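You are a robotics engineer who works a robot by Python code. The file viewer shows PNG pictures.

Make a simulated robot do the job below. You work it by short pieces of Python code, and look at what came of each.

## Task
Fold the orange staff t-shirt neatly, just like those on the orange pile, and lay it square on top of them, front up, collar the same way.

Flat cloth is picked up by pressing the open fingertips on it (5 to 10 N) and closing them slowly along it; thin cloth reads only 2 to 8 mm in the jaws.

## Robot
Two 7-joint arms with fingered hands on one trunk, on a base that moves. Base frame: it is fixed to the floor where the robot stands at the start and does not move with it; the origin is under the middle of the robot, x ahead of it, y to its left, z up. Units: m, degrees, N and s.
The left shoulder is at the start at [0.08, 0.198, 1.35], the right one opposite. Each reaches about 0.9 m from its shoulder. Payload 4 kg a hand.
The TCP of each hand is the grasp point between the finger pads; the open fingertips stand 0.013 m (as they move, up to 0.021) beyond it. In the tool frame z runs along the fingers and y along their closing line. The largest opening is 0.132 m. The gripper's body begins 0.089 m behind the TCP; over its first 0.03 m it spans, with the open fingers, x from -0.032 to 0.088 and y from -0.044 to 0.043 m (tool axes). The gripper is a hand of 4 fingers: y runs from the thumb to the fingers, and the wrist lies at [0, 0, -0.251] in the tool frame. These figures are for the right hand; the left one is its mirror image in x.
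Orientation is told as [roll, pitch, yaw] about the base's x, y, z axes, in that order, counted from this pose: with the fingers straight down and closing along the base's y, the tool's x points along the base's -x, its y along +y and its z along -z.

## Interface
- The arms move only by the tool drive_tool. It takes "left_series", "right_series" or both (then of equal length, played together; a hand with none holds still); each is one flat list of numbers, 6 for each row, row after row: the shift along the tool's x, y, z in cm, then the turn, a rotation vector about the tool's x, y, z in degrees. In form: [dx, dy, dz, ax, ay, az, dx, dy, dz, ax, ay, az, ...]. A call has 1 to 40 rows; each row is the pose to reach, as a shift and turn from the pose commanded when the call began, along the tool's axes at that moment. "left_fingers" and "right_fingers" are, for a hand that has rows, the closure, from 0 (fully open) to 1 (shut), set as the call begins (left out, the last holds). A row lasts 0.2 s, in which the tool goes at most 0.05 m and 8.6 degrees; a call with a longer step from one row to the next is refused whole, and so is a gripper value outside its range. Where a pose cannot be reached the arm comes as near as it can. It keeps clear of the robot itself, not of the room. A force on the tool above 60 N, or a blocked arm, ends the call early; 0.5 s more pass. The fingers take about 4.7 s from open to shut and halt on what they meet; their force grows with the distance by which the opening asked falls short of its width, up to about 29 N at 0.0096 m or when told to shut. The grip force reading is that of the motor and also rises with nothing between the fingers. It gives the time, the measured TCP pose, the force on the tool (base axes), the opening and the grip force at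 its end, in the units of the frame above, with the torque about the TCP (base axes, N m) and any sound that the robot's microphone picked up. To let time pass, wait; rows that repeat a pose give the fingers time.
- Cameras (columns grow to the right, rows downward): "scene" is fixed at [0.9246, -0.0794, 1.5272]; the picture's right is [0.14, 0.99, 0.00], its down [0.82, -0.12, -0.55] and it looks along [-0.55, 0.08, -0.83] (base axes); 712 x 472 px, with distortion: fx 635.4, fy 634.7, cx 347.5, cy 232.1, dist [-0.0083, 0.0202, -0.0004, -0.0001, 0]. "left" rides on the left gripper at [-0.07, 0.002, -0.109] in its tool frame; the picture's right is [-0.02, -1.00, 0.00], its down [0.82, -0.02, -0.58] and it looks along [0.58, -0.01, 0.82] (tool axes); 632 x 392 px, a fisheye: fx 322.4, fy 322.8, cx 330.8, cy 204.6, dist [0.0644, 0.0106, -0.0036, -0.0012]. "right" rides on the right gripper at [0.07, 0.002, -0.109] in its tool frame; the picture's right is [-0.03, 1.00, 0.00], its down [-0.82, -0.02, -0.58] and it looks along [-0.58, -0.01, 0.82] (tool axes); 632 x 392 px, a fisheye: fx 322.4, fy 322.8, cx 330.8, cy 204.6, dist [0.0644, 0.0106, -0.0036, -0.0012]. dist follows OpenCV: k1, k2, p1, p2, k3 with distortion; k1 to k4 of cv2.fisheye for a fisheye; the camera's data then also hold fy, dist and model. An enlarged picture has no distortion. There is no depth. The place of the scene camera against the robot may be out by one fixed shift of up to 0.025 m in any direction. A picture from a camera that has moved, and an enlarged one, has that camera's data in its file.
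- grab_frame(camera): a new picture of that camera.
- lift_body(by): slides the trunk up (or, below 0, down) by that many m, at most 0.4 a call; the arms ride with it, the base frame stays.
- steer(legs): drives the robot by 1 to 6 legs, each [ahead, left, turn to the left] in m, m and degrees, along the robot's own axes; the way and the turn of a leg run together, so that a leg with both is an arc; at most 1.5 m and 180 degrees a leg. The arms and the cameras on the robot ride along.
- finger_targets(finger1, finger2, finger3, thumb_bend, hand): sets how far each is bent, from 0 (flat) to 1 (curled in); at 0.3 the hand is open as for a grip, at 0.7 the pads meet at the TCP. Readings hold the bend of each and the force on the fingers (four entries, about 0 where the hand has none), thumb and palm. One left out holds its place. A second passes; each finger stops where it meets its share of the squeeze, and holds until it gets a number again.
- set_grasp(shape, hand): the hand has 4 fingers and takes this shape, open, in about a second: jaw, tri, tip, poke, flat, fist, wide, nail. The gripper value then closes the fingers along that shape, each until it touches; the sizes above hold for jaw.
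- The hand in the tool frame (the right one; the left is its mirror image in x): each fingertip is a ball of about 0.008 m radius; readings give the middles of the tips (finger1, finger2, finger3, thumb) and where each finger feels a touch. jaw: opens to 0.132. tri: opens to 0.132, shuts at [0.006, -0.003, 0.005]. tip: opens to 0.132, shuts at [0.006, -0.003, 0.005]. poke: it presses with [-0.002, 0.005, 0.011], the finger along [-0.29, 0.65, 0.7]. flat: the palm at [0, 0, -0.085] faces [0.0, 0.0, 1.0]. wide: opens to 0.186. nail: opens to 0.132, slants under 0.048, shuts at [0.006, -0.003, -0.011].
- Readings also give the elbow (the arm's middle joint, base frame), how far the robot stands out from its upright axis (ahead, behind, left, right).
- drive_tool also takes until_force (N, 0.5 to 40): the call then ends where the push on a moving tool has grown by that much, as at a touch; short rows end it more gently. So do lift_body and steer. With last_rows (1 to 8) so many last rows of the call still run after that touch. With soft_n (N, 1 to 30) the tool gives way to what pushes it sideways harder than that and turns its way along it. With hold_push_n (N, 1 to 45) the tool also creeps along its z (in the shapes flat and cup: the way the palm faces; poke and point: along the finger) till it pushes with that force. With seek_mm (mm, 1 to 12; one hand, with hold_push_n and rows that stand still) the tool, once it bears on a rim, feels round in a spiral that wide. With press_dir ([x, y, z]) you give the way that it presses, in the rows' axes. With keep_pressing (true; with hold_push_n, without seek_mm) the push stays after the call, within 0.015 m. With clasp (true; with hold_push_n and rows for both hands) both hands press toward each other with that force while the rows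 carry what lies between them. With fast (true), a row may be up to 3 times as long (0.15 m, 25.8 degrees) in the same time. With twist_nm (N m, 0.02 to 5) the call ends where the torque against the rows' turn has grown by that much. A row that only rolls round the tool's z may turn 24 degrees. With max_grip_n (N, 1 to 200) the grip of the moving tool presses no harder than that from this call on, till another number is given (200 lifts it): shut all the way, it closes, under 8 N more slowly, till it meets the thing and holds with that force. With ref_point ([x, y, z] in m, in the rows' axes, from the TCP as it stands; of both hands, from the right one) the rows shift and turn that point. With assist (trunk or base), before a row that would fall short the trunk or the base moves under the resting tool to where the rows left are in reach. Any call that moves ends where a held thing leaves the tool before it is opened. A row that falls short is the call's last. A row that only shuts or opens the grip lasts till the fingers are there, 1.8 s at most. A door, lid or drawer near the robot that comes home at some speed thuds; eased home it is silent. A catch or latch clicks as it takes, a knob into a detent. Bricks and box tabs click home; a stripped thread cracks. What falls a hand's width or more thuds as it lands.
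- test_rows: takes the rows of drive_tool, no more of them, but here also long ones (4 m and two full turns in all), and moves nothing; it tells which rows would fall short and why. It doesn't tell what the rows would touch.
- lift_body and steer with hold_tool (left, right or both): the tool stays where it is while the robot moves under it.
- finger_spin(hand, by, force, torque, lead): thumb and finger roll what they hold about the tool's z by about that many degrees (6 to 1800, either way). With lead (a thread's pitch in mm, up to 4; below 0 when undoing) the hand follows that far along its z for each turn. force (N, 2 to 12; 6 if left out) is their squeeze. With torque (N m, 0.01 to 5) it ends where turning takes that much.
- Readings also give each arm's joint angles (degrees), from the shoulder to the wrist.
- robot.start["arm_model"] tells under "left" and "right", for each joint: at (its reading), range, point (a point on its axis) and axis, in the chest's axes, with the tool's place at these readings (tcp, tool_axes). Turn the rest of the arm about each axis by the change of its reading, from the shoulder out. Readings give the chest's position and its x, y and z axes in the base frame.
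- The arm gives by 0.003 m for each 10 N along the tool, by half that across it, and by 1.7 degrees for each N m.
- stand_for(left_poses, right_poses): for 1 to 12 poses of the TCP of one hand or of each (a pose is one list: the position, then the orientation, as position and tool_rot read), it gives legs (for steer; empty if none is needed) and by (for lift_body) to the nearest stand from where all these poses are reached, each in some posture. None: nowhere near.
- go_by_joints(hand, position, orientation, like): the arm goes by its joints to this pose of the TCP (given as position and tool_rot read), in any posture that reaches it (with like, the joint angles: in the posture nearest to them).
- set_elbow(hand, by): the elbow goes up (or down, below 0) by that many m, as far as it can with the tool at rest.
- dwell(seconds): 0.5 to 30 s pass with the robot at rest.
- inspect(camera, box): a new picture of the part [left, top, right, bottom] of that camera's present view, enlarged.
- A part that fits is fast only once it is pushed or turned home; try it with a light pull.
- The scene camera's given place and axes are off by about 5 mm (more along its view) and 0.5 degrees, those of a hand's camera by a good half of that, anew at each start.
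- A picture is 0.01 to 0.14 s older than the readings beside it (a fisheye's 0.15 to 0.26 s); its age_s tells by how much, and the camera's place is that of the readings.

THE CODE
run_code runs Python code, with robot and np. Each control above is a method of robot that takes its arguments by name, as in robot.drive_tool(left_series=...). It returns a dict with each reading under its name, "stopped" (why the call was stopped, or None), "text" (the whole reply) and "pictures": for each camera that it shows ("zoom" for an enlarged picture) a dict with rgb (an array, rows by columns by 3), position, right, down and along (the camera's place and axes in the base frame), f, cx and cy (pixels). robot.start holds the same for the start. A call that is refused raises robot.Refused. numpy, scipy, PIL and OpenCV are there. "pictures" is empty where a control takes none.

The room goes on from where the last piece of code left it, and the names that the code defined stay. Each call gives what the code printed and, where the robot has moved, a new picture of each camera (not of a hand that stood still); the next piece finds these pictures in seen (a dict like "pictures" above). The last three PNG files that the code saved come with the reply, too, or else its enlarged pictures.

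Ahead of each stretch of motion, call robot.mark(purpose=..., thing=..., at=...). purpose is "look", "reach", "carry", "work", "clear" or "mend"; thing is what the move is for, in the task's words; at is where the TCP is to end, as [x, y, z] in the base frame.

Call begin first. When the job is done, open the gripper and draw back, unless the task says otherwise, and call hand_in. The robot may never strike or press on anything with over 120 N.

Request:
begin()

```text
The code runs in /workdir/runs/start0.
time: 0.0
left_position: [0.3375, 0.1917, 0.9987]
left_tool_rot: [0.0, 0.1, 0.1]
left_contact_force: [0.0, 0.0, 0.0]
left_torque: [0.0, 0.0, 0.0]
left_finger_gap: 0.1318
left_grasp_force: 0.2
left_shape: jaw
left_bend: [0.3, 0.3, 0.3, 0.3]
left_finger forces: [0.0, 0.0, 0.1, 0.1, 0.0, 0.0]
left_fingertips: [[-0.0182, 0.0742, 0.0052], [0.0183, 0.0733, 0.0054], [0.018, -0.0738, 0.0048], [-0.0177, -0.0739, 0.0051]]
left_joint angles: [-1.3, -62.3, 93.0, 85.9, 110.3, 159.0, -158.3]
left_elbow: [0.048, 0.198, 1.145]
right_position: [0.3485, -0.1702, 0.9986]
right_tool_rot: [0.0, 0.1, -0.1]
right_contact_force: [0.0, 0.0, 0.0]
right_torque: [0.0, 0.0, 0.0]
right_finger_gap: 0.1318
right_grasp_force: 0.0
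right_shape: jaw
right_bend: [0.3, 0.3, 0.3, 0.3]
right_finger forces: [0.0, 0.1, 0.0, 0.0, 0.0, 0.0]
right_fingertips: [[0.0176, 0.0743, 0.005], [-0.018, 0.0736, 0.0053], [-0.018, -0.0736, 0.0051], [0.0175, -0.0742, 0.005]]
right_joint angles: [-5.8, -58.2, 92.6, 82.9, 108.5, 161.0, 24.4]
right_elbow: [0.062, -0.199, 1.143]
trunk travel left (down, up): [-0.759, 0.081]
robot x, y, heading: [0.0002, -0.0005, 0.0]
stands out: [0.43, 0.28, 0.28, 0.28]
chest position: [0.0009, 0.0, 1.3494]
chest axes: [[1.0, 0.0, -0.0006], [0.0, 1.0, 0.0], [0.0006, 0.0, 1.0]]
at 0 s; pictures: scene, right, left
```

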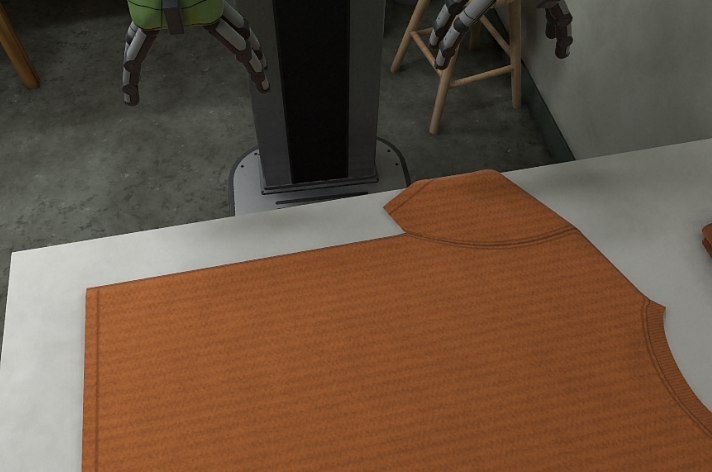

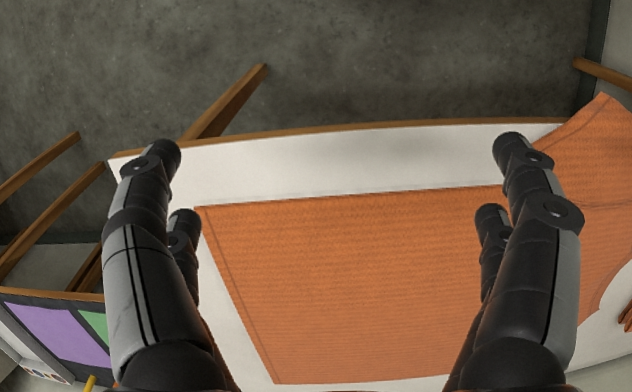

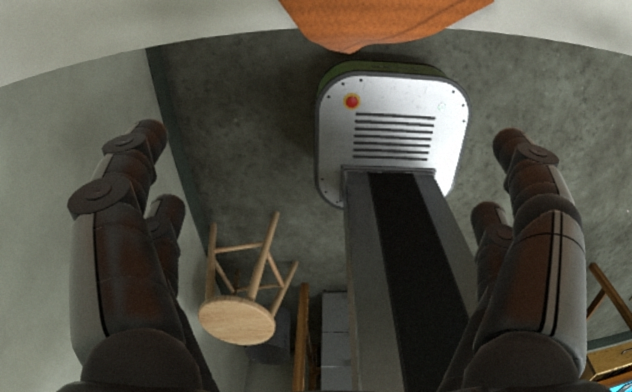

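```python
import numpy as np, cv2, json
from PIL import Image
print(robot.start.keys())
for k,v in robot.start['pictures'].items():
    print(k,{a:(b if a!='rgb' else b.shape) for a,b in v.items()})
print(json.dumps(robot.start['arm_model'],default=lambda o:o.tolist()))
print([m for m in dir(robot) if not m.startswith('_')])
for k,v in robot.start['pictures'].items():
    Image.fromarray(v['rgb']).resize((v['rgb'].shape[1]*2,v['rgb'].shape[0]*2),Image.LANCZOS).save(f's0_{k}.png')
```

```text
dict_keys(['stopped', 'text', 'time', 'left_position', 'left_tool_rot', 'left_contact_force', 'left_torque', 'left_finger_gap', 'left_grasp_force', 'left_shape', 'left_bend', 'left_finger forces', 'left_fingertips', 'left_joint angles', 'left_elbow', 'right_position', 'right_tool_rot', 'right_contact_force', 'right_torque', 'right_finger_gap', 'right_grasp_force', 'right_shape', 'right_bend', 'right_finger forces', 'right_fingertips', 'right_joint angles', 'right_elbow', 'trunk travel left (down, up)', 'robot x, y, heading', 'stands out', 'chest position', 'chest axes', 'pictures', 'arm_model'])
scene {'position': array([ 0.9246, -0.0794,  1.5272]), 'right': array([0.1382, 0.9904, 0.    ]), 'down': array([ 0.824 , -0.115 , -0.5548]), 'along': array([-0.5495,  0.0767, -0.832 ]), 'f': 635.4, 'cx': 347.5, 'cy': 232.1, 'fy': 634.7, 'dist': array([-0.0083,  0.0202, -0.0004, -0.0001,  0.    ]), 'model': 'radial', 'age_s': 0.036, 'rgb': (472, 712, 3)}
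right {'position': array([ 0.2792, -0.1685,  1.1079]), 'right': array([ 0.0272,  0.9996, -0.0013]), 'down': array([ 0.817 , -0.0215,  0.5762]), 'along': array([ 0.5759, -0.0167, -0.8173]), 'f': 322.4, 'cx': 330.8, 'cy': 204.6, 'fy': 322.8, 'dist': array([ 0.0644,  0.0106, -0.0036, -0.0012]), 'model': 'fisheye', 'age_s': 0.175, 'rgb': (392, 632, 3)}
left {'position': array([0.4067, 0.1944, 1.107 ]), 'right': array([ 2.630e-02, -9.997e-01,  9.000e-04]), 'down': array([-0.8156, -0.0209,  0.5783]), 'along': array([-0.5781, -0.0159, -0.8158]), 'f': 322.4, 'cx': 330.8, 'cy': 204.6, 'fy': 322.8, 'dist': array([ 0.0644,  0.0106, -0.0036, -0.0012]), 'model': 'fisheye', 'age_s': 0.24, 'rgb': (392, 632, 3)}
{"left": {"at": [-1.33, -62.26, 93.02, 85.94, 110.33, 158.98, -158.27], "range": [[-107.0, 107.0], [-66.0, 124.0], [-26.0, 95.0], [2.0, 147.0], [-164.0, 164.0], [-164.0, 164.0], [-172.0, 172.0]], "point": [[0.0791, 0.1975, 0.1002], [0.0791, 0.1975, 0.0002], [-0.0694, 0.201, -0.0781], [0.0475, 0.1982, -0.2039], [0.1509, 0.1959, -0.1921], [0.3361, 0.1916, -0.0988], [0.3361, 0.1916, -0.1688]], "axis": [[-0.0006, 0.0, 1.0], [-0.0232, -0.9997, 0.0], [-0.0232, -0.9997, 0.0], [-0.0232, -0.9997, 0.0], [-0.8928, 0.0207, -0.45], [-0.8048, 0.3196, 0.5001], [-0.0002, -0.0003, 1.0]], "slides": [false, false, false, false, false, false, false], "tcp": [0.3362, 0.1916, -0.3501], "tool_axes": [[-1.0, -0.0009, -0.0002], [-0.001, 1.0, 0.0003], [0.0002, 0.0003, -1.0]]}, "right": {"at": [-5.82, -58.22, 92.58, 82.86, 108.53, 160.96, 24.45], "range": [[-107.0, 107.0], [-66.0, 124.0], [-26.0, 95.0], [2.0, 147.0], [-164.0, 164.0], [-164.0, 164.0], [-172.0, 172.0]], "point": [[0.0791, -0.1976, 0.1002], [0.0791, -0.1976, 0.0002], [-0.0628, -0.212, -0.0884], [0.0611, -0.1994, -0.2066], [0.1639, -0.1889, -0.1939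], [0.3474, -0.1702, -0.0989], [0.3473, -0.1702, -0.1689]], "axis": [[0.0006, 0.0, -1.0], [0.1014, -0.9948, 0.0001], [0.1014, -0.9948, 0.0001], [0.1014, -0.9948, 0.0001], [0.8844, 0.0902, 0.458], [0.7885, 0.357, -0.5008], [-0.0007, -0.0001, -1.0]], "slides": [false, false, false, false, false, false, false], "tcp": [0.3472, -0.1702, -0.3502], "tool_axes": [[-1.0, 0.0017, 0.0007], [0.0017, 1.0, -0.0001], [-0.0007, -0.0001, -1.0]]}}
['Refused', 'start']
at 0 s; pictures: s0_scene.png, s0_right.png, s0_left.png
```

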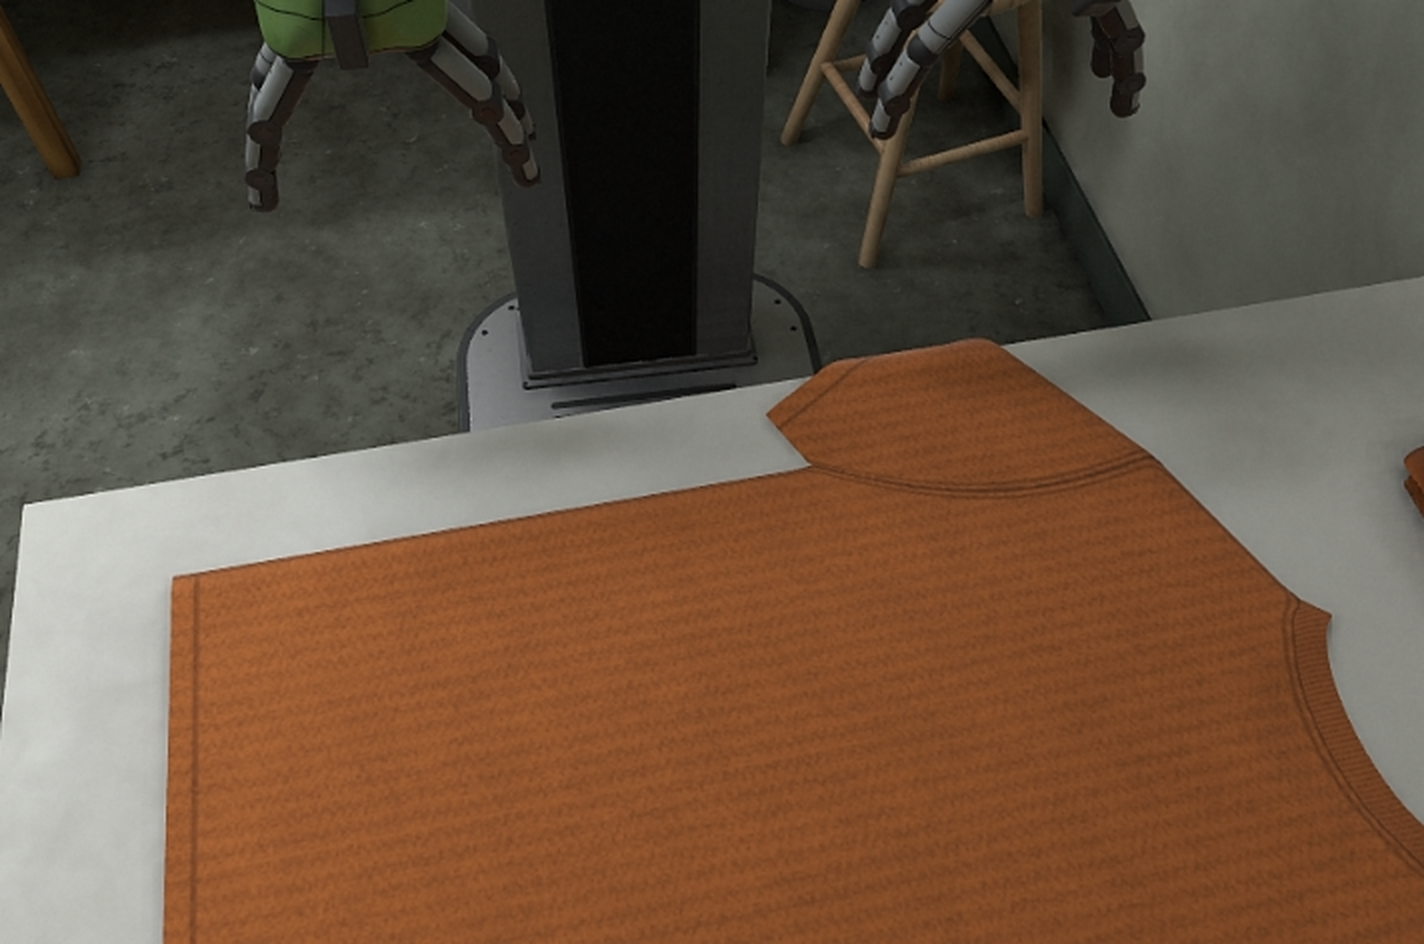

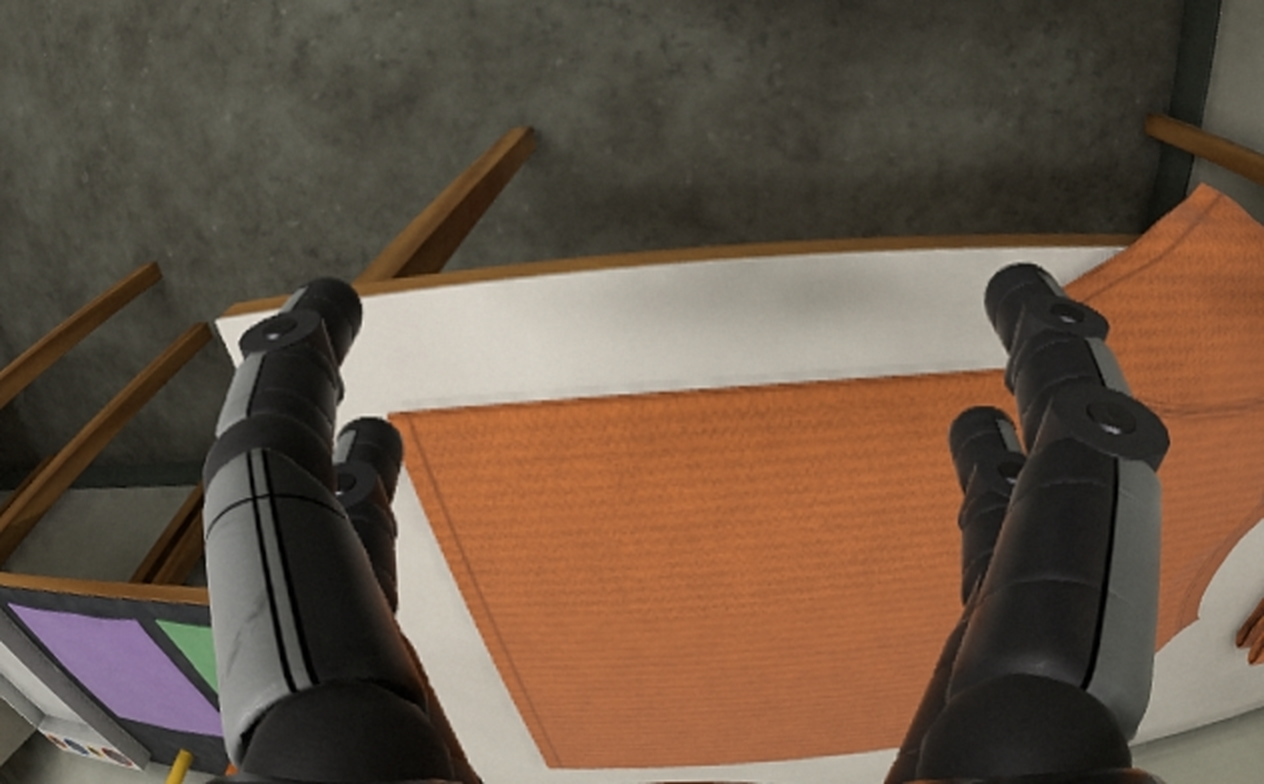

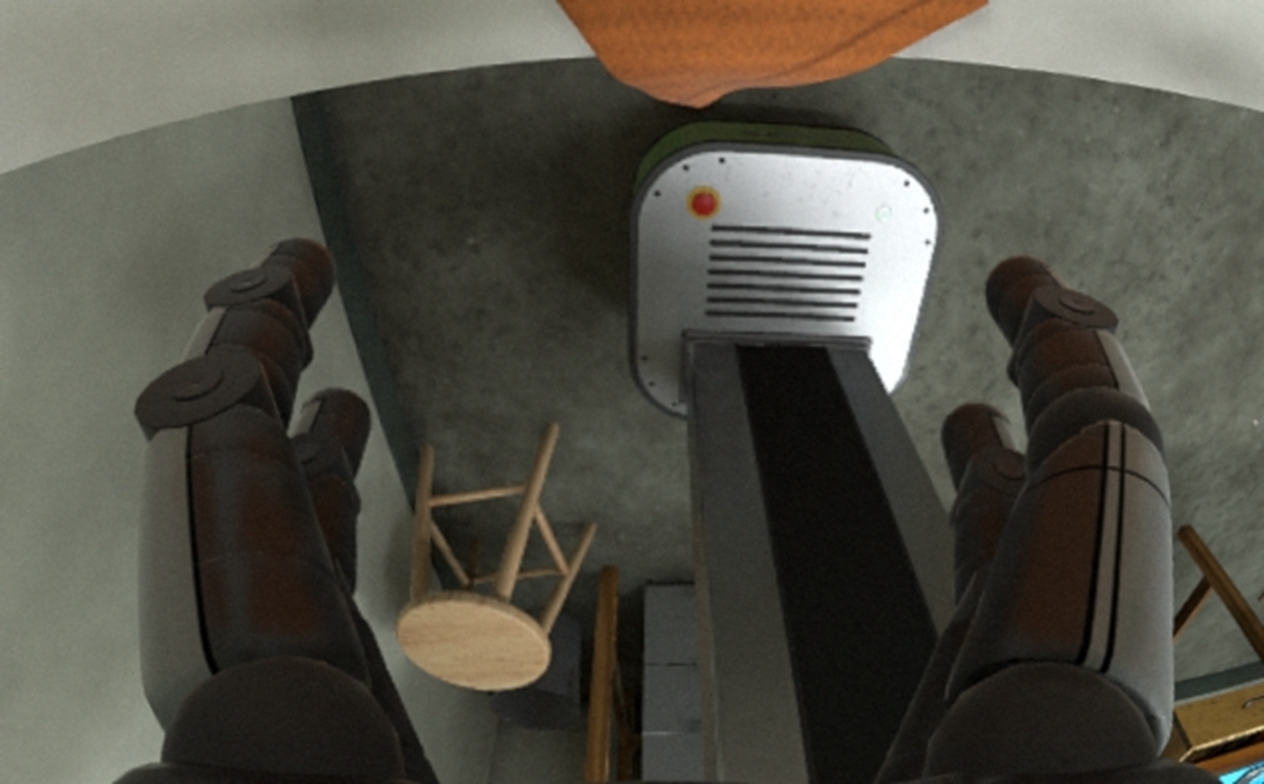

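```python
from scipy.spatial.transform import Rotation as Rot
def Kof(p): return np.array([[p['f'],0,p['cx']],[0,p.get('fy',p['f']),p['cy']],[0,0,1.]])
def Rof(p): return np.array([p['right'],p['down'],p['along']],float)
def ray(p,uv):
    uv=np.array(uv,float).reshape(-1,1,2)
    m=p.get('model')
    if m=='fisheye': n=cv2.fisheye.undistortPoints(uv,Kof(p),np.array(p['dist'],float))
    elif m=='radial': n=cv2.undistortPoints(uv,Kof(p),np.array(p['dist'],float))
    else: n=(uv-np.array([p['cx'],p['cy']]))/np.array([p['f'],p.get('fy',p['f'])])
    n=n.reshape(-1,2); d=np.c_[n,np.ones(len(n))]@Rof(p)
    return d/np.linalg.norm(d,axis=1,keepdims=True)
def onz(p,uv,z):
    d=ray(p,uv); o=np.array(p['position']); t=(z-o[2])/d[:,2]
    return o+d*t[:,None]
def proj(p,P):
    P=np.array(P,float).reshape(-1,3); c=(P-np.array(p['position']))@Rof(p).T
    m=p.get('model'); K=Kof(p)
    if m=='fisheye':
        r=np.hypot(c[:,0],c[:,1]); th=np.arctan2(r,c[:,2]); k=p['dist']
        td=th*(1+k[0]*th**2+k[1]*th**4+k[2]*th**6+k[3]*th**8)
        s=td/np.maximum(r,1e-9); x=c[:,0]*s; y=c[:,1]*s
        bad=th>1.45
    else:
        x=c[:,0]/c[:,2]; y=c[:,1]/c[:,2]; bad=c[:,2]<=0
        if m=='radial':
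            k1,k2,p1,p2,k3=p['dist']; r2=x*x+y*y; f=1+k1*r2+k2*r2**2+k3*r2**3
            x,y=x*f+2*p1*x*y+p2*(r2+2*x*x), y*f+p1*(r2+2*y*y)+2*p2*x*y
    uv=np.c_[K[0,0]*x+K[0,2],K[1,1]*y+K[1,2]]; uv[bad]=-1e4
    return uv
def tri(obs):
    A=np.zeros((3,3)); b=np.zeros(3)
    for p,uv in obs:
        d=ray(p,uv)[0]; M=np.eye(3)-np.outer(d,d); A+=M; b+=M@np.array(p['position'])
    X=np.linalg.solve(A,b)
    res=[np.linalg.norm(np.cross(X-np.array(p['position']),ray(p,uv)[0])) for p,uv in obs]
    return X,res
def topdown(p,z,xr=(0.25,1.25),yr=(-0.65,0.95),s=900,grid=0.1,name=None):
    # image: up = +x, left = +y
    W=int((yr[1]-yr[0])*s); H=int((xr[1]-xr[0])*s)
    Y,X=np.meshgrid(yr[1]-(np.arange(W)+.5)/s, xr[1]-(np.arange(H)+.5)/s)
    uv=proj(p,np.c_[X.ravel(),Y.ravel(),np.full(X.size,z)]).astype(np.float32)
    im=cv2.remap(p['rgb'],uv[:,0].reshape(H,W),uv[:,1].reshape(H,W),cv2.INTER_CUBIC)
    im=np.ascontiguousarray(im)
    if grid:
        ov=im.copy()
        for x in np.arange(np.ceil(xr[0]/grid)*grid,xr[1],grid):
            r=int((xr[1]-x)*s); cv2.line(ov,(0,r),(W,r),(0,255,255),1); cv2.putText(im,f'{x:.2f}',(2,r-3),0,0.45,(255,255,0),1);cv2.putText(ov,f'{x:.2f}',(2,r-3),0,0.45,(255,255,0),1)
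        for y in np.arange(np.ceil(yr[0]/grid)*grid,yr[1],grid):
            c=int((yr[1]-y)*s); cv2.line(ov,(c,0),(c,H),(0,255,255),1); cv2.putText(im,f'{y:.2f}',(c+2,12),0,0.45,(255,255,0),1);cv2.putText(ov,f'{y:.2f}',(c+2,12),0,0.45,(255,255,0),1)
        im=cv2.addWeighted(im,0.7,ov,0.3,0)
    if name: Image.fromarray(im).save(name)
    return im
P0=robot.start['pictures']
print(tri([(P0['scene'],(86.5,288)),(P0['right'],(193.5,206.3))]))
print(tri([(P0['scene'],(11.5,252)),(P0['right'],(107.5,159.5))]))
print(tri([(P0['scene'],(383,206.5)),(P0['left'],(494,1))]))
z1=robot.inspect(camera='right',box=[532,240,632,392])
Image.fromarray(z1['pictures']['zoom']['rgb']).save('z1.png')
```

```text
(array([ 0.4910832 , -0.34959879,  0.80648481]), [np.float64(0.007956469664762567), np.float64(0.007956469664762569)])
(array([ 0.42144755, -0.4540914 ,  0.80217052]), [np.float64(0.009405471364101388), np.float64(0.009405471364101282)])
(array([0.41870477, 0.04491167, 0.80928679]), [np.float64(0.004705202279149277), np.float64(0.004705202279149357)])
at 0 s; pictures: z1.png
```

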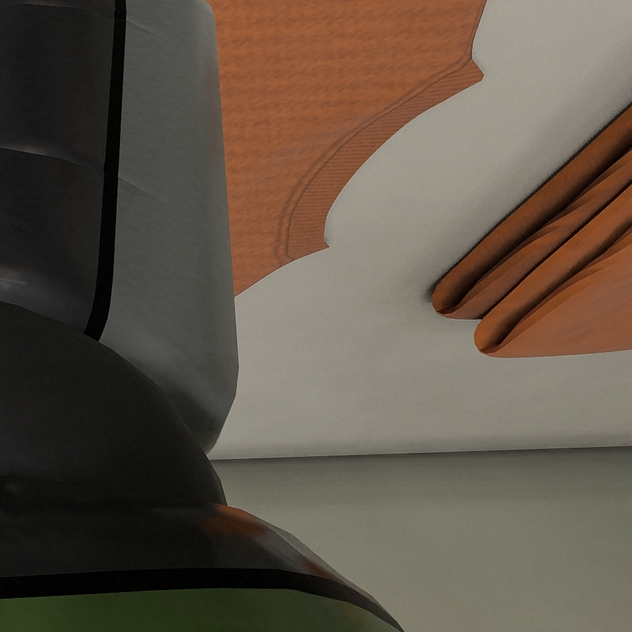

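```python
topdown(P0['scene'],0.80,name='t1.png');topdown(P0['right'],0.80,name='t2.png')
z=robot.inspect(camera='scene',box=[612,170,712,330])
print({a:(b if a!='rgb' else b.shape) for a,b in z['pictures']['zoom'].items()})
Image.fromarray(z['pictures']['zoom']['rgb']).save('z1.png')
```

```text
{'position': array([ 0.9246, -0.0794,  1.5272]), 'right': array([0.1382, 0.9904, 0.    ]), 'down': array([ 0.824 , -0.115 , -0.5548]), 'along': array([-0.5495,  0.0767, -0.832 ]), 'f': 1881.1, 'cx': -375.6, 'cy': 183.8, 'age_s': 0.036, 'rgb': (475, 712, 3)}
at 0 s; pictures: t1.png, t2.png, z1.png
```

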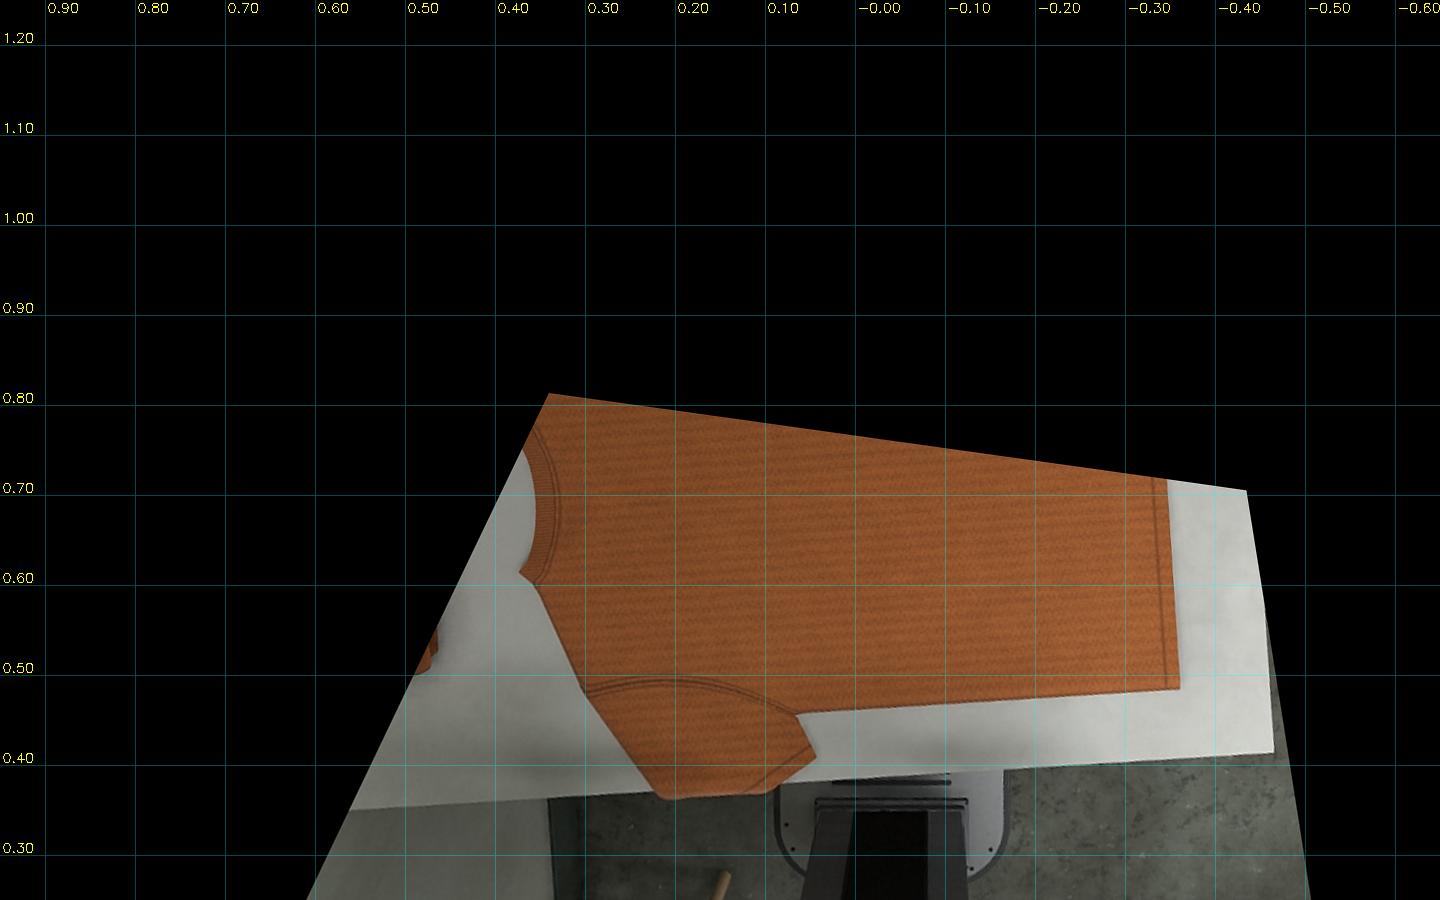

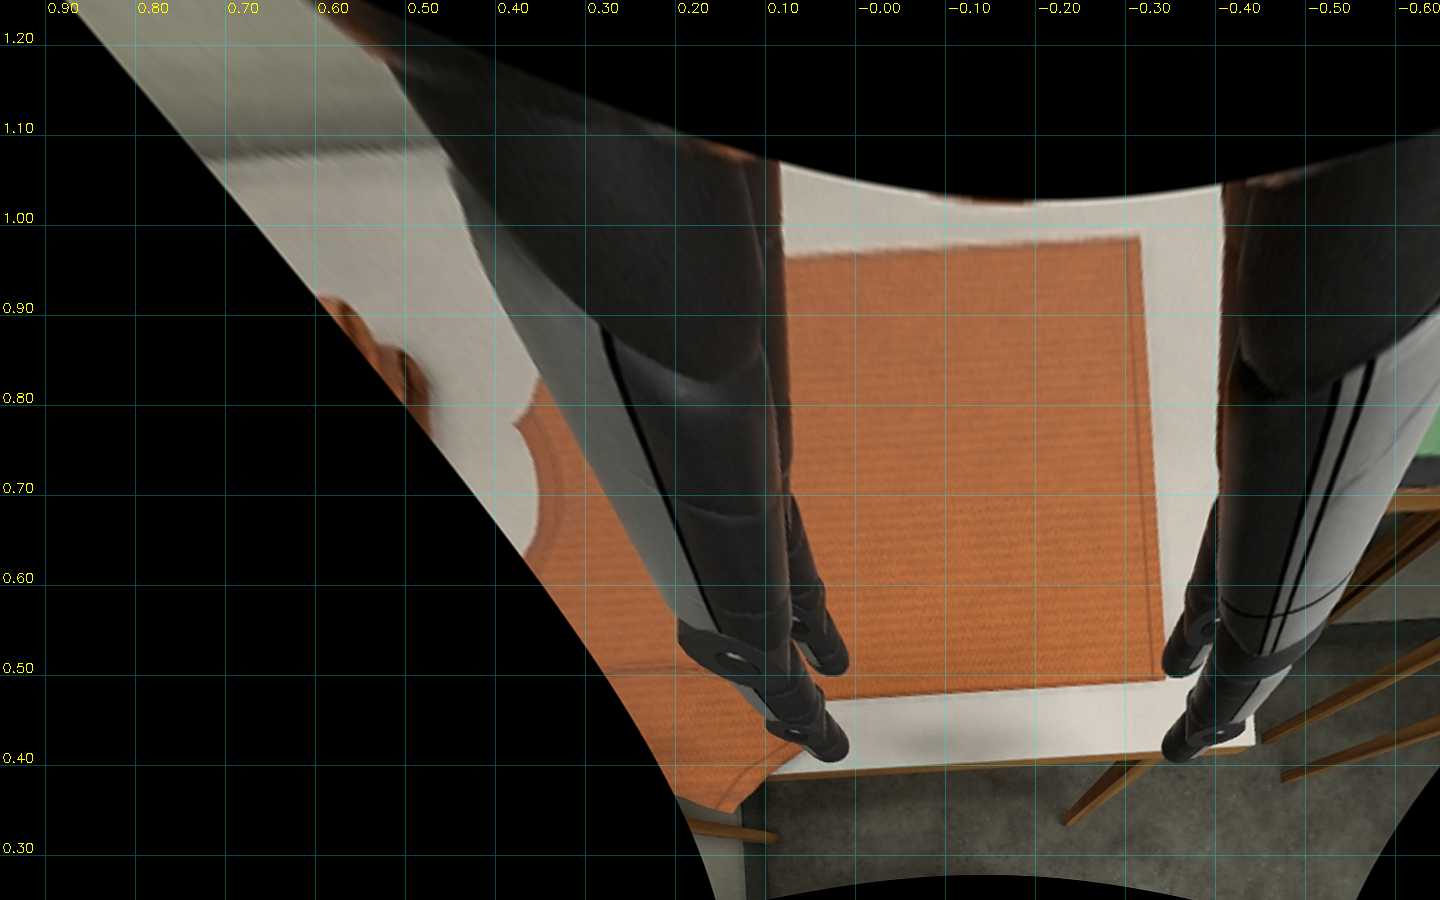

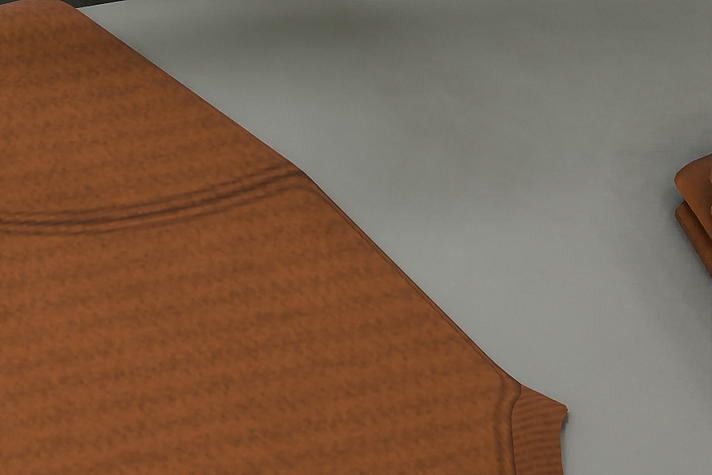

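```python
print('wall',onz(P0['scene'],[(520,60),(575,160)],0.0), onz(P0['left'],[(146,48),(205,250)],0.0))
print('base', onz(P0['left'],[(345,170),(435,170)],0.25))
R0=np.diag([-1.,1,-1])
def Rm(rpy): return Rot.from_euler('xyz',rpy,degrees=True).as_matrix()@R0
def rpy_of(R): return Rot.from_matrix(R@R0.T).as_euler('xyz',degrees=True)
last=robot.start
def pose(h,r=None):
    r=r or last
    return np.array(r[h+'_position'],float),Rm(r[h+'_tool_rot'])
def rows_from(p0,Rs,poses):
    out=[]
    for p,R in poses:
        d=Rs.T@(np.array(p)-p0)*100
        a=Rot.from_matrix(Rs.T@R).as_rotvec(degrees=True)
        out+=[float(round(v,3)) for v in list(d)+list(a)]
    return out
def smooth(t): return t*t*(3-2*t)
def steps(p0,Rs,poses):
    ps=[(p0,Rs)]+list(poses)
    return max(np.linalg.norm(np.array(a[0])-np.array(b[0])) for a,b in zip(ps,ps[1:])), max(np.degrees(Rot.from_matrix(a[1].T@b[1]).magnitude()) for a,b in zip(ps,ps[1:]))
def show(r,hands=('left','right')):
    global last
    last={**last,**r}
    print('t',r.get('time'),'stopped',r.get('stopped'))
    for h in hands:
        print(h,r.get(h+'_position'),r.get(h+'_tool_rot'),'F',r.get(h+'_contact_force'),'gap',r.get(h+'_finger_gap'),'grip',r.get(h+'_grasp_force'),'ff',r.get(h+'_finger forces'),'q',r.get(h+'_joint angles'))
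    print('base',r.get('robot x, y, heading'),'chest',r.get('chest position'))
p0,Rs=pose('left')
N=24
tgt=np.array([0.47,0.50,1.13])
ps=[(p0+(tgt-p0)*smooth((i+1)/N),Rm([0,0,195*(i+1)/N])) for i in range(N)]
print(steps(p0,Rs,ps))
rowsL=rows_from(p0,Rs,ps)
print(robot.test_rows(left_series=rowsL)['text'])
```

```text
wall [[-0.72354503  0.76532418  0.        ]
 [-0.25433796  0.80370498  0.        ]] [[ 0.2819326   0.84261088  0.        ]
 [-0.66734377  0.78510944  0.        ]]
base [[-0.07081379  0.13793892  0.25      ]
 [-0.06014613 -0.14381449  0.25      ]]
(np.float64(0.022469110070490385), np.float64(8.12500000000001))
left hand would fall short: row 5, 6, 7, 8, 9, 10, 11, 12, 13, 14, 15, 16, 17, 18, 19, 20, 21, 22, 23, 24 (row 5: the arm would meet the robot's body; short by 0.005 m and 3.0 degrees; another posture of the arm reaches the last pose; with assist the robot looks for a place from which the rows are in reach)
left fingertips at the last pose, as now bent (base frame): [[0.471, 0.424, 1.126], [0.506, 0.433, 1.126], [0.468, 0.576, 1.126], [0.433, 0.567, 1.126]]
at 0 s; pictures: scene
```

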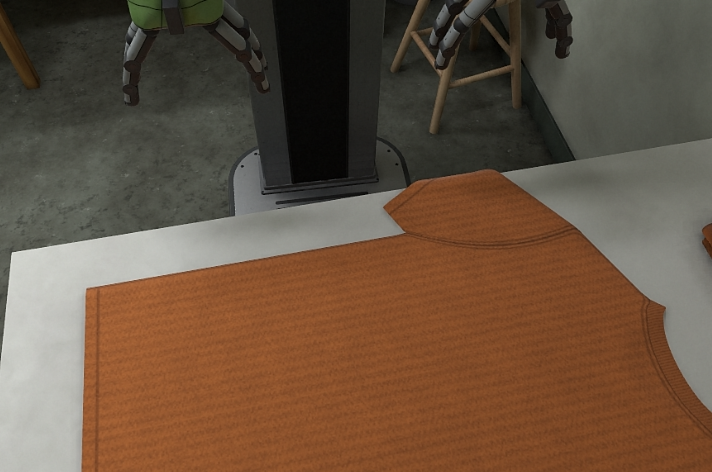

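```python
from scipy.optimize import least_squares
AM=robot.start['arm_model']
def fk(h,q,full=False):
    m=AM[h]; R=np.eye(3); t=np.zeros(3); pts=[]
    for i in range(7):
        a=np.array(m['axis'][i],float); a/=np.linalg.norm(a); p=np.array(m['point'][i])
        pts.append(R@p+t)
        Ri=Rot.from_rotvec(a*np.radians(q[i]-m['at'][i])).as_matrix()
        t=R@(p-Ri@p)+t; R=R@Ri
    P=R@np.array(m['tcp'])+t; RR=R@np.array(m['tool_axes']).T
    return (P,RR,np.array(pts)) if full else (P,RR)
def ik(h,P,R,chest,q0,head=0.,w=0.0005):
    Rc=Rot.from_euler('z',head,degrees=True).as_matrix()
    Pc=Rc.T@(np.array(P)-np.array(chest)); Rr=Rc.T@R
    rg=np.array(AM[h]['range']); q0=np.clip(np.array(q0,float),rg[:,0]+1.01,rg[:,1]-1.01)
    def f(q):
        p,r=fk(h,q); return np.r_[(p-Pc)*10,Rot.from_matrix(r@Rr.T).as_rotvec(),w*np.radians(q-q0)]
    s=least_squares(f,q0,bounds=(rg[:,0]+1,rg[:,1]-1),max_nfev=60)
    e=f(s.x); return s.x,np.linalg.norm(e[:3])/10,np.degrees(np.linalg.norm(e[3:6]))
ch=np.array(robot.start['chest position'])
qL=robot.start['left_joint angles']; qR=robot.start['right_joint angles']
def reach_map(h,dz,R,y,q0):
    s=''
    for x in np.arange(0.2,0.95,0.05):
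        q,e,a=ik(h,[x,y,dz],R,[0,0,0],q0)
        s+=' o' if e<0.002 and a<0.7 else ' .'
    return s
print('x from 0.2 step .05; TCP height below the shoulder')
for pitch in (0,-20,-40):
    print('pitch',pitch)
    for dz in (-0.15,-0.25,-0.35,-0.45,-0.55):
        print(dz,reach_map('right',dz,Rm([0,pitch,0]),-0.25,qR))
```

```text
x from 0.2 step .05; TCP height below the shoulder
pitch 0
-0.15  . . . . . . . . . o o . . . .
-0.25  . . . . . . . o o o o . . . .
-0.35  . . . o o o o o o o o . . . .
-0.45  o o o o o o o o o o . . . . .
-0.55  o o o o o o o o o o . . . . .
pitch -20
-0.15  . . . . . . . . o o o o o . .
-0.25  . . . o o o o o o o o o o . .
-0.35  . o o o o o o o o o o o o . .
-0.45  o o o o o o o o o o o o . . .
-0.55  . . o o o o o o o o o . . . .
pitch -40
-0.15  . . . o o o o o o o o o o o .
-0.25  . . . o o o o o o o o o o o .
-0.35  . . . . o o o o o o o o o . .
-0.45  . . . . . . o o o o o . . . .
-0.55  o . . . . . . . . . . . . . .
at 0 s; pictures: none, as the robot has not moved
```

```python
def lookpath(tgt,yaw,N=24,zdelay=0.3):
    ps=[]
    for i in range(N):
        t=(i+1)/N
        s=1-(1-t)**2 if t>0.15 else (1-(1-t)**2)*smooth(t/0.15)
        p=p0+(tgt-p0)*s
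        p[2]=p0[2]+(tgt[2]-p0[2])*smooth(np.clip((t-zdelay)/(1-zdelay),0,1))
        ps.append((p,Rm([0,0,yaw*t])))
    return ps
ps=lookpath(np.array([0.53,0.52,1.10]),190)
print(steps(p0,Rs,ps))
rowsL=rows_from(p0,Rs,ps)
print(robot.test_rows(left_series=rowsL)['text'])
q=qL
for p,R in ps[::3]+[ps[-1]]:
    q,e,a=ik('left',p,R,ch,q); print(np.round(p,2),np.round(q),round(e,4),round(a,1))
```

```text
(np.float64(0.04715220942329061), np.float64(7.9166666666666945))
left hand would fall short: row 3, 4, 5, 6, 7, 8, 9, 10, 11, 12, 13, 14, 15, 16, 17, 18, 19, 20, 21, 22, 23, 24 (row 3: the arm would meet the robot's body; short by 0.041 m and 7.0 degrees; another posture of the arm reaches the last pose; with assist the robot looks for a place from which the rows are in reach)
left fingertips at the last pose, as now bent (base frame): [[0.525, 0.444, 1.096], [0.56, 0.45, 1.096], [0.534, 0.596, 1.096], [0.499, 0.59, 1.096]]
[0.34 0.2  1.  ] [  -0.  -60.   92.   86.  109.  161. -153.] 0.0 0.0
[0.4  0.29 1.  ] [  17.  -40.   90.   68.  107.  162. -148.] 0.0 0.0
[0.43 0.36 1.  ] [  24.  -22.   81.   58.  107.  163. -132.] 0.0 0.0
[0.46 0.41 1.01] [  29.   -6.   72.   52.  107.  163. -113.] 0.0 0.0
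[0.49 0.45 1.03] [ 32.   8.  64.  45. 107. 163. -92.] 0.0 0.0
[0.51 0.48 1.05] [ 34.  20.  59.  39. 107. 163. -70.] 0.0 0.0
[0.52 0.51 1.08] [ 35.  29.  55.  34. 107. 163. -48.] 0.0 0.0
[0.53 0.52 1.1 ] [ 36.  34.  52.  31. 107. 163. -25.] 0.0 0.0
[0.53 0.52 1.1 ] [ 36.  35.  52.  31. 107. 163.  -9.] 0.0 0.0
at 0 s; pictures: scene
```

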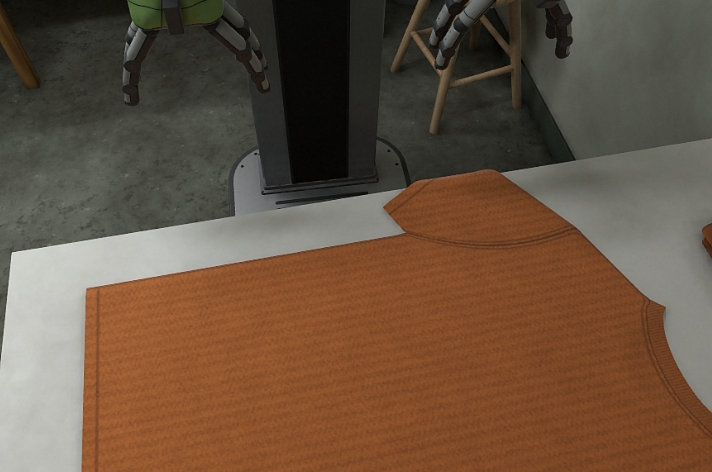

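```python
def bez(P,t):
    P=[np.array(p,float) for p in P]
    while len(P)>1: P=[a*(1-t)+b*t for a,b in zip(P,P[1:])]
    return P[0]
def ease(t,a=0.2):
    # trapezoid velocity profile
    v=1/(1-a)
    if t<a: return v*t*t/(2*a)
    if t>1-a: return 1-v*(1-t)**2/(2*a)
    return v*(t-a/2)
N=24
ps=[(bez([p0,[0.58,0.17,1.0],[0.58,0.38,1.04],[0.53,0.52,1.10]],ease((i+1)/N)),Rm([0,0,188*(i+1)/N])) for i in range(N)]
print(steps(p0,Rs,ps))
rowsL=rows_from(p0,Rs,ps)
print(robot.test_rows(left_series=rowsL)['text'])
```

```text
(np.float64(0.02815015323534992), np.float64(7.833333333333356))
left hand would fall short: row 23, 24 (row 23: joint 4, 7 at its end (1 is at the shoulder); short by 0.006 m and 183.0 degrees; another posture of the arm reaches the last pose; with assist the robot looks for a place from which the rows are in reach)
left fingertips at the last pose, as now bent (base frame): [[0.522, 0.444, 1.096], [0.558, 0.449, 1.096], [0.537, 0.596, 1.096], [0.501, 0.591, 1.096]]
at 0 s; pictures: scene
```

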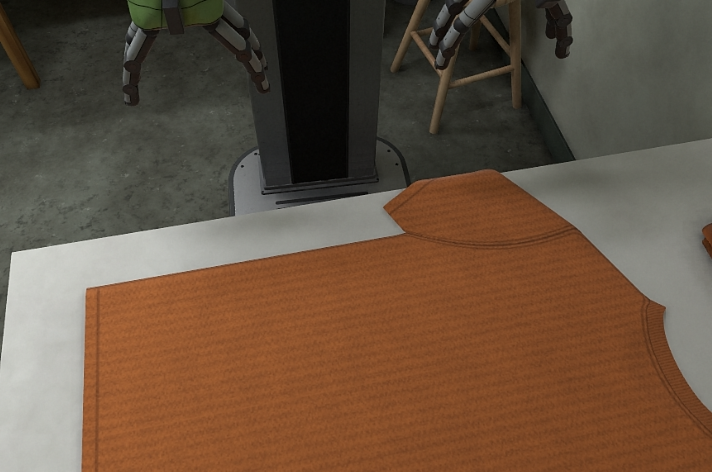

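```python
def rows_from(p0,Rs,poses):
    out=[]; prev=np.zeros(3)
    for p,R in poses:
        d=Rs.T@(np.array(p)-p0)*100
        a=Rot.from_matrix(Rs.T@R).as_rotvec(degrees=True)
        n=np.linalg.norm(a)
        if n>90:
            b=a*(n-360)/n
            if np.linalg.norm(b-prev)<np.linalg.norm(a-prev): a=b
        prev=a
        out+=[float(round(v,3)) for v in list(d)+list(a)]
    return out
N=22
ps=[(bez([p0,[0.58,0.17,1.0],[0.58,0.38,1.04],[0.53,0.52,1.10]],ease((i+1)/N)),Rm([0,0,178*(i+1)/N])) for i in range(N)]
rowsL=rows_from(p0,Rs,ps)
t=robot.test_rows(left_series=rowsL)['text']; print(t)
if 'short' not in t:
    robot.mark(purpose='look',thing='the orange pile',at=[0.53,0.52,1.10])
    r=robot.drive_tool(left_series=rowsL); show(r)
    print(r['pictures'].keys())
```

```text
every row is in reach
left fingertips at the last pose, as now bent (base frame): [[0.509, 0.446, 1.096], [0.545, 0.445, 1.096], [0.55, 0.593, 1.096], [0.514, 0.594, 1.096]]
t 5.7 stopped None
left [0.5293, 0.52, 1.1011] [0.0, -0.1, 178.1] F [0.2, -1.5, 1.5] gap 0.1318 grip 0.0 ff [0.1, 0.0, 0.0, 0.0, 0.0, 0.0] q [35.7, 34.6, 52.0, 31.8, 104.6, 165.1, -23.0]
right [0.3485, -0.1692, 0.9983] [-0.1, 0.2, -0.1] F [0.0, 0.4, 0.0] gap 0.1318 grip 0.0 ff [0.0, 0.0, 0.1, 0.1, 0.1, 0.0] q [-5.9, -57.4, 90.6, 84.1, 108.2, 161.3, 24.1]
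base [0.0002, -0.0005, 0.0] chest [0.0024, 0.0013, 1.3532]
dict_keys([])
at 6 s; pictures: scene, left
```

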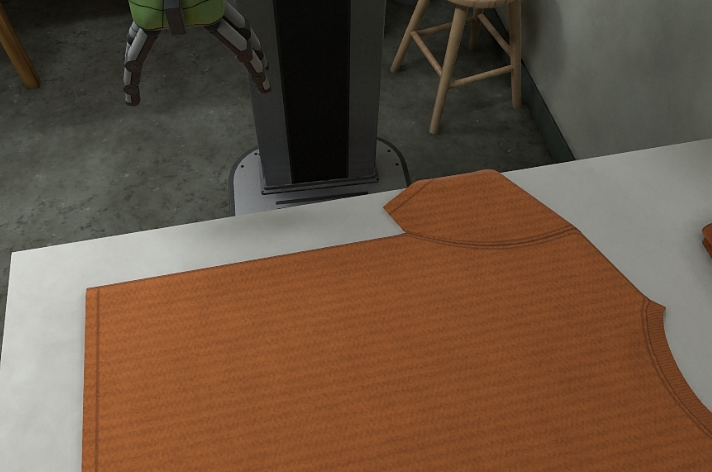

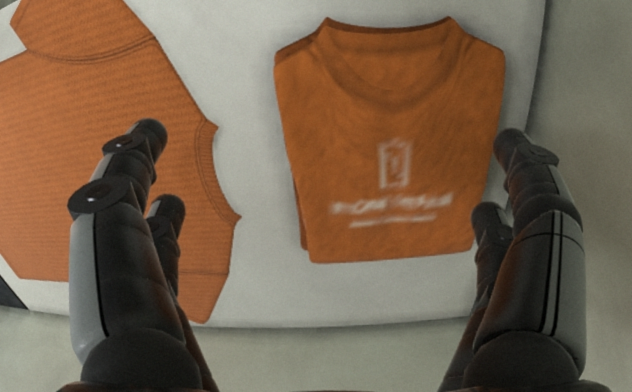

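```python
P1=robot.grab_frame(camera='left')['pictures']['left']
topdown(P1,0.80,name='t1.png')
z=robot.inspect(camera='left',box=[250,0,530,280]); Z1=z['pictures']['zoom']
Image.fromarray(Z1['rgb']).resize((1264,1264),Image.LANCZOS).save('z1.png')
z=robot.inspect(camera='right',box=[590,270,632,345]); Z2=z['pictures']['zoom']
Image.fromarray(Z2['rgb']).resize((1264,1264),Image.LANCZOS).save('z2.png')
print({a:(b if a!='rgb' else b.shape) for a,b in Z1.items()})
print({a:(b if a!='rgb' else b.shape) for a,b in Z2.items()})
```

```text
{'position': array([0.4593, 0.5213, 1.2097]), 'right': array([ 0.0082,  1.    , -0.001 ]), 'down': array([ 0.8175, -0.0061,  0.576 ]), 'along': array([ 0.5759, -0.0056, -0.8176]), 'f': 590.4, 'cx': 168.9, 'cy': 475.1, 'age_s': 0.243, 'rgb': (632, 632, 3)}
{'position': array([ 0.2792, -0.1675,  1.1076]), 'right': array([ 0.0272,  0.9996, -0.0023]), 'down': array([ 0.8177, -0.0209,  0.5753]), 'along': array([ 0.5751, -0.0175, -0.8179]), 'f': 1740.0, 'cx': -1686.3, 'cy': -433.2, 'age_s': 0.178, 'rgb': (632, 632, 3)}
at 6 s; pictures: t1.png, z1.png, z2.png
```

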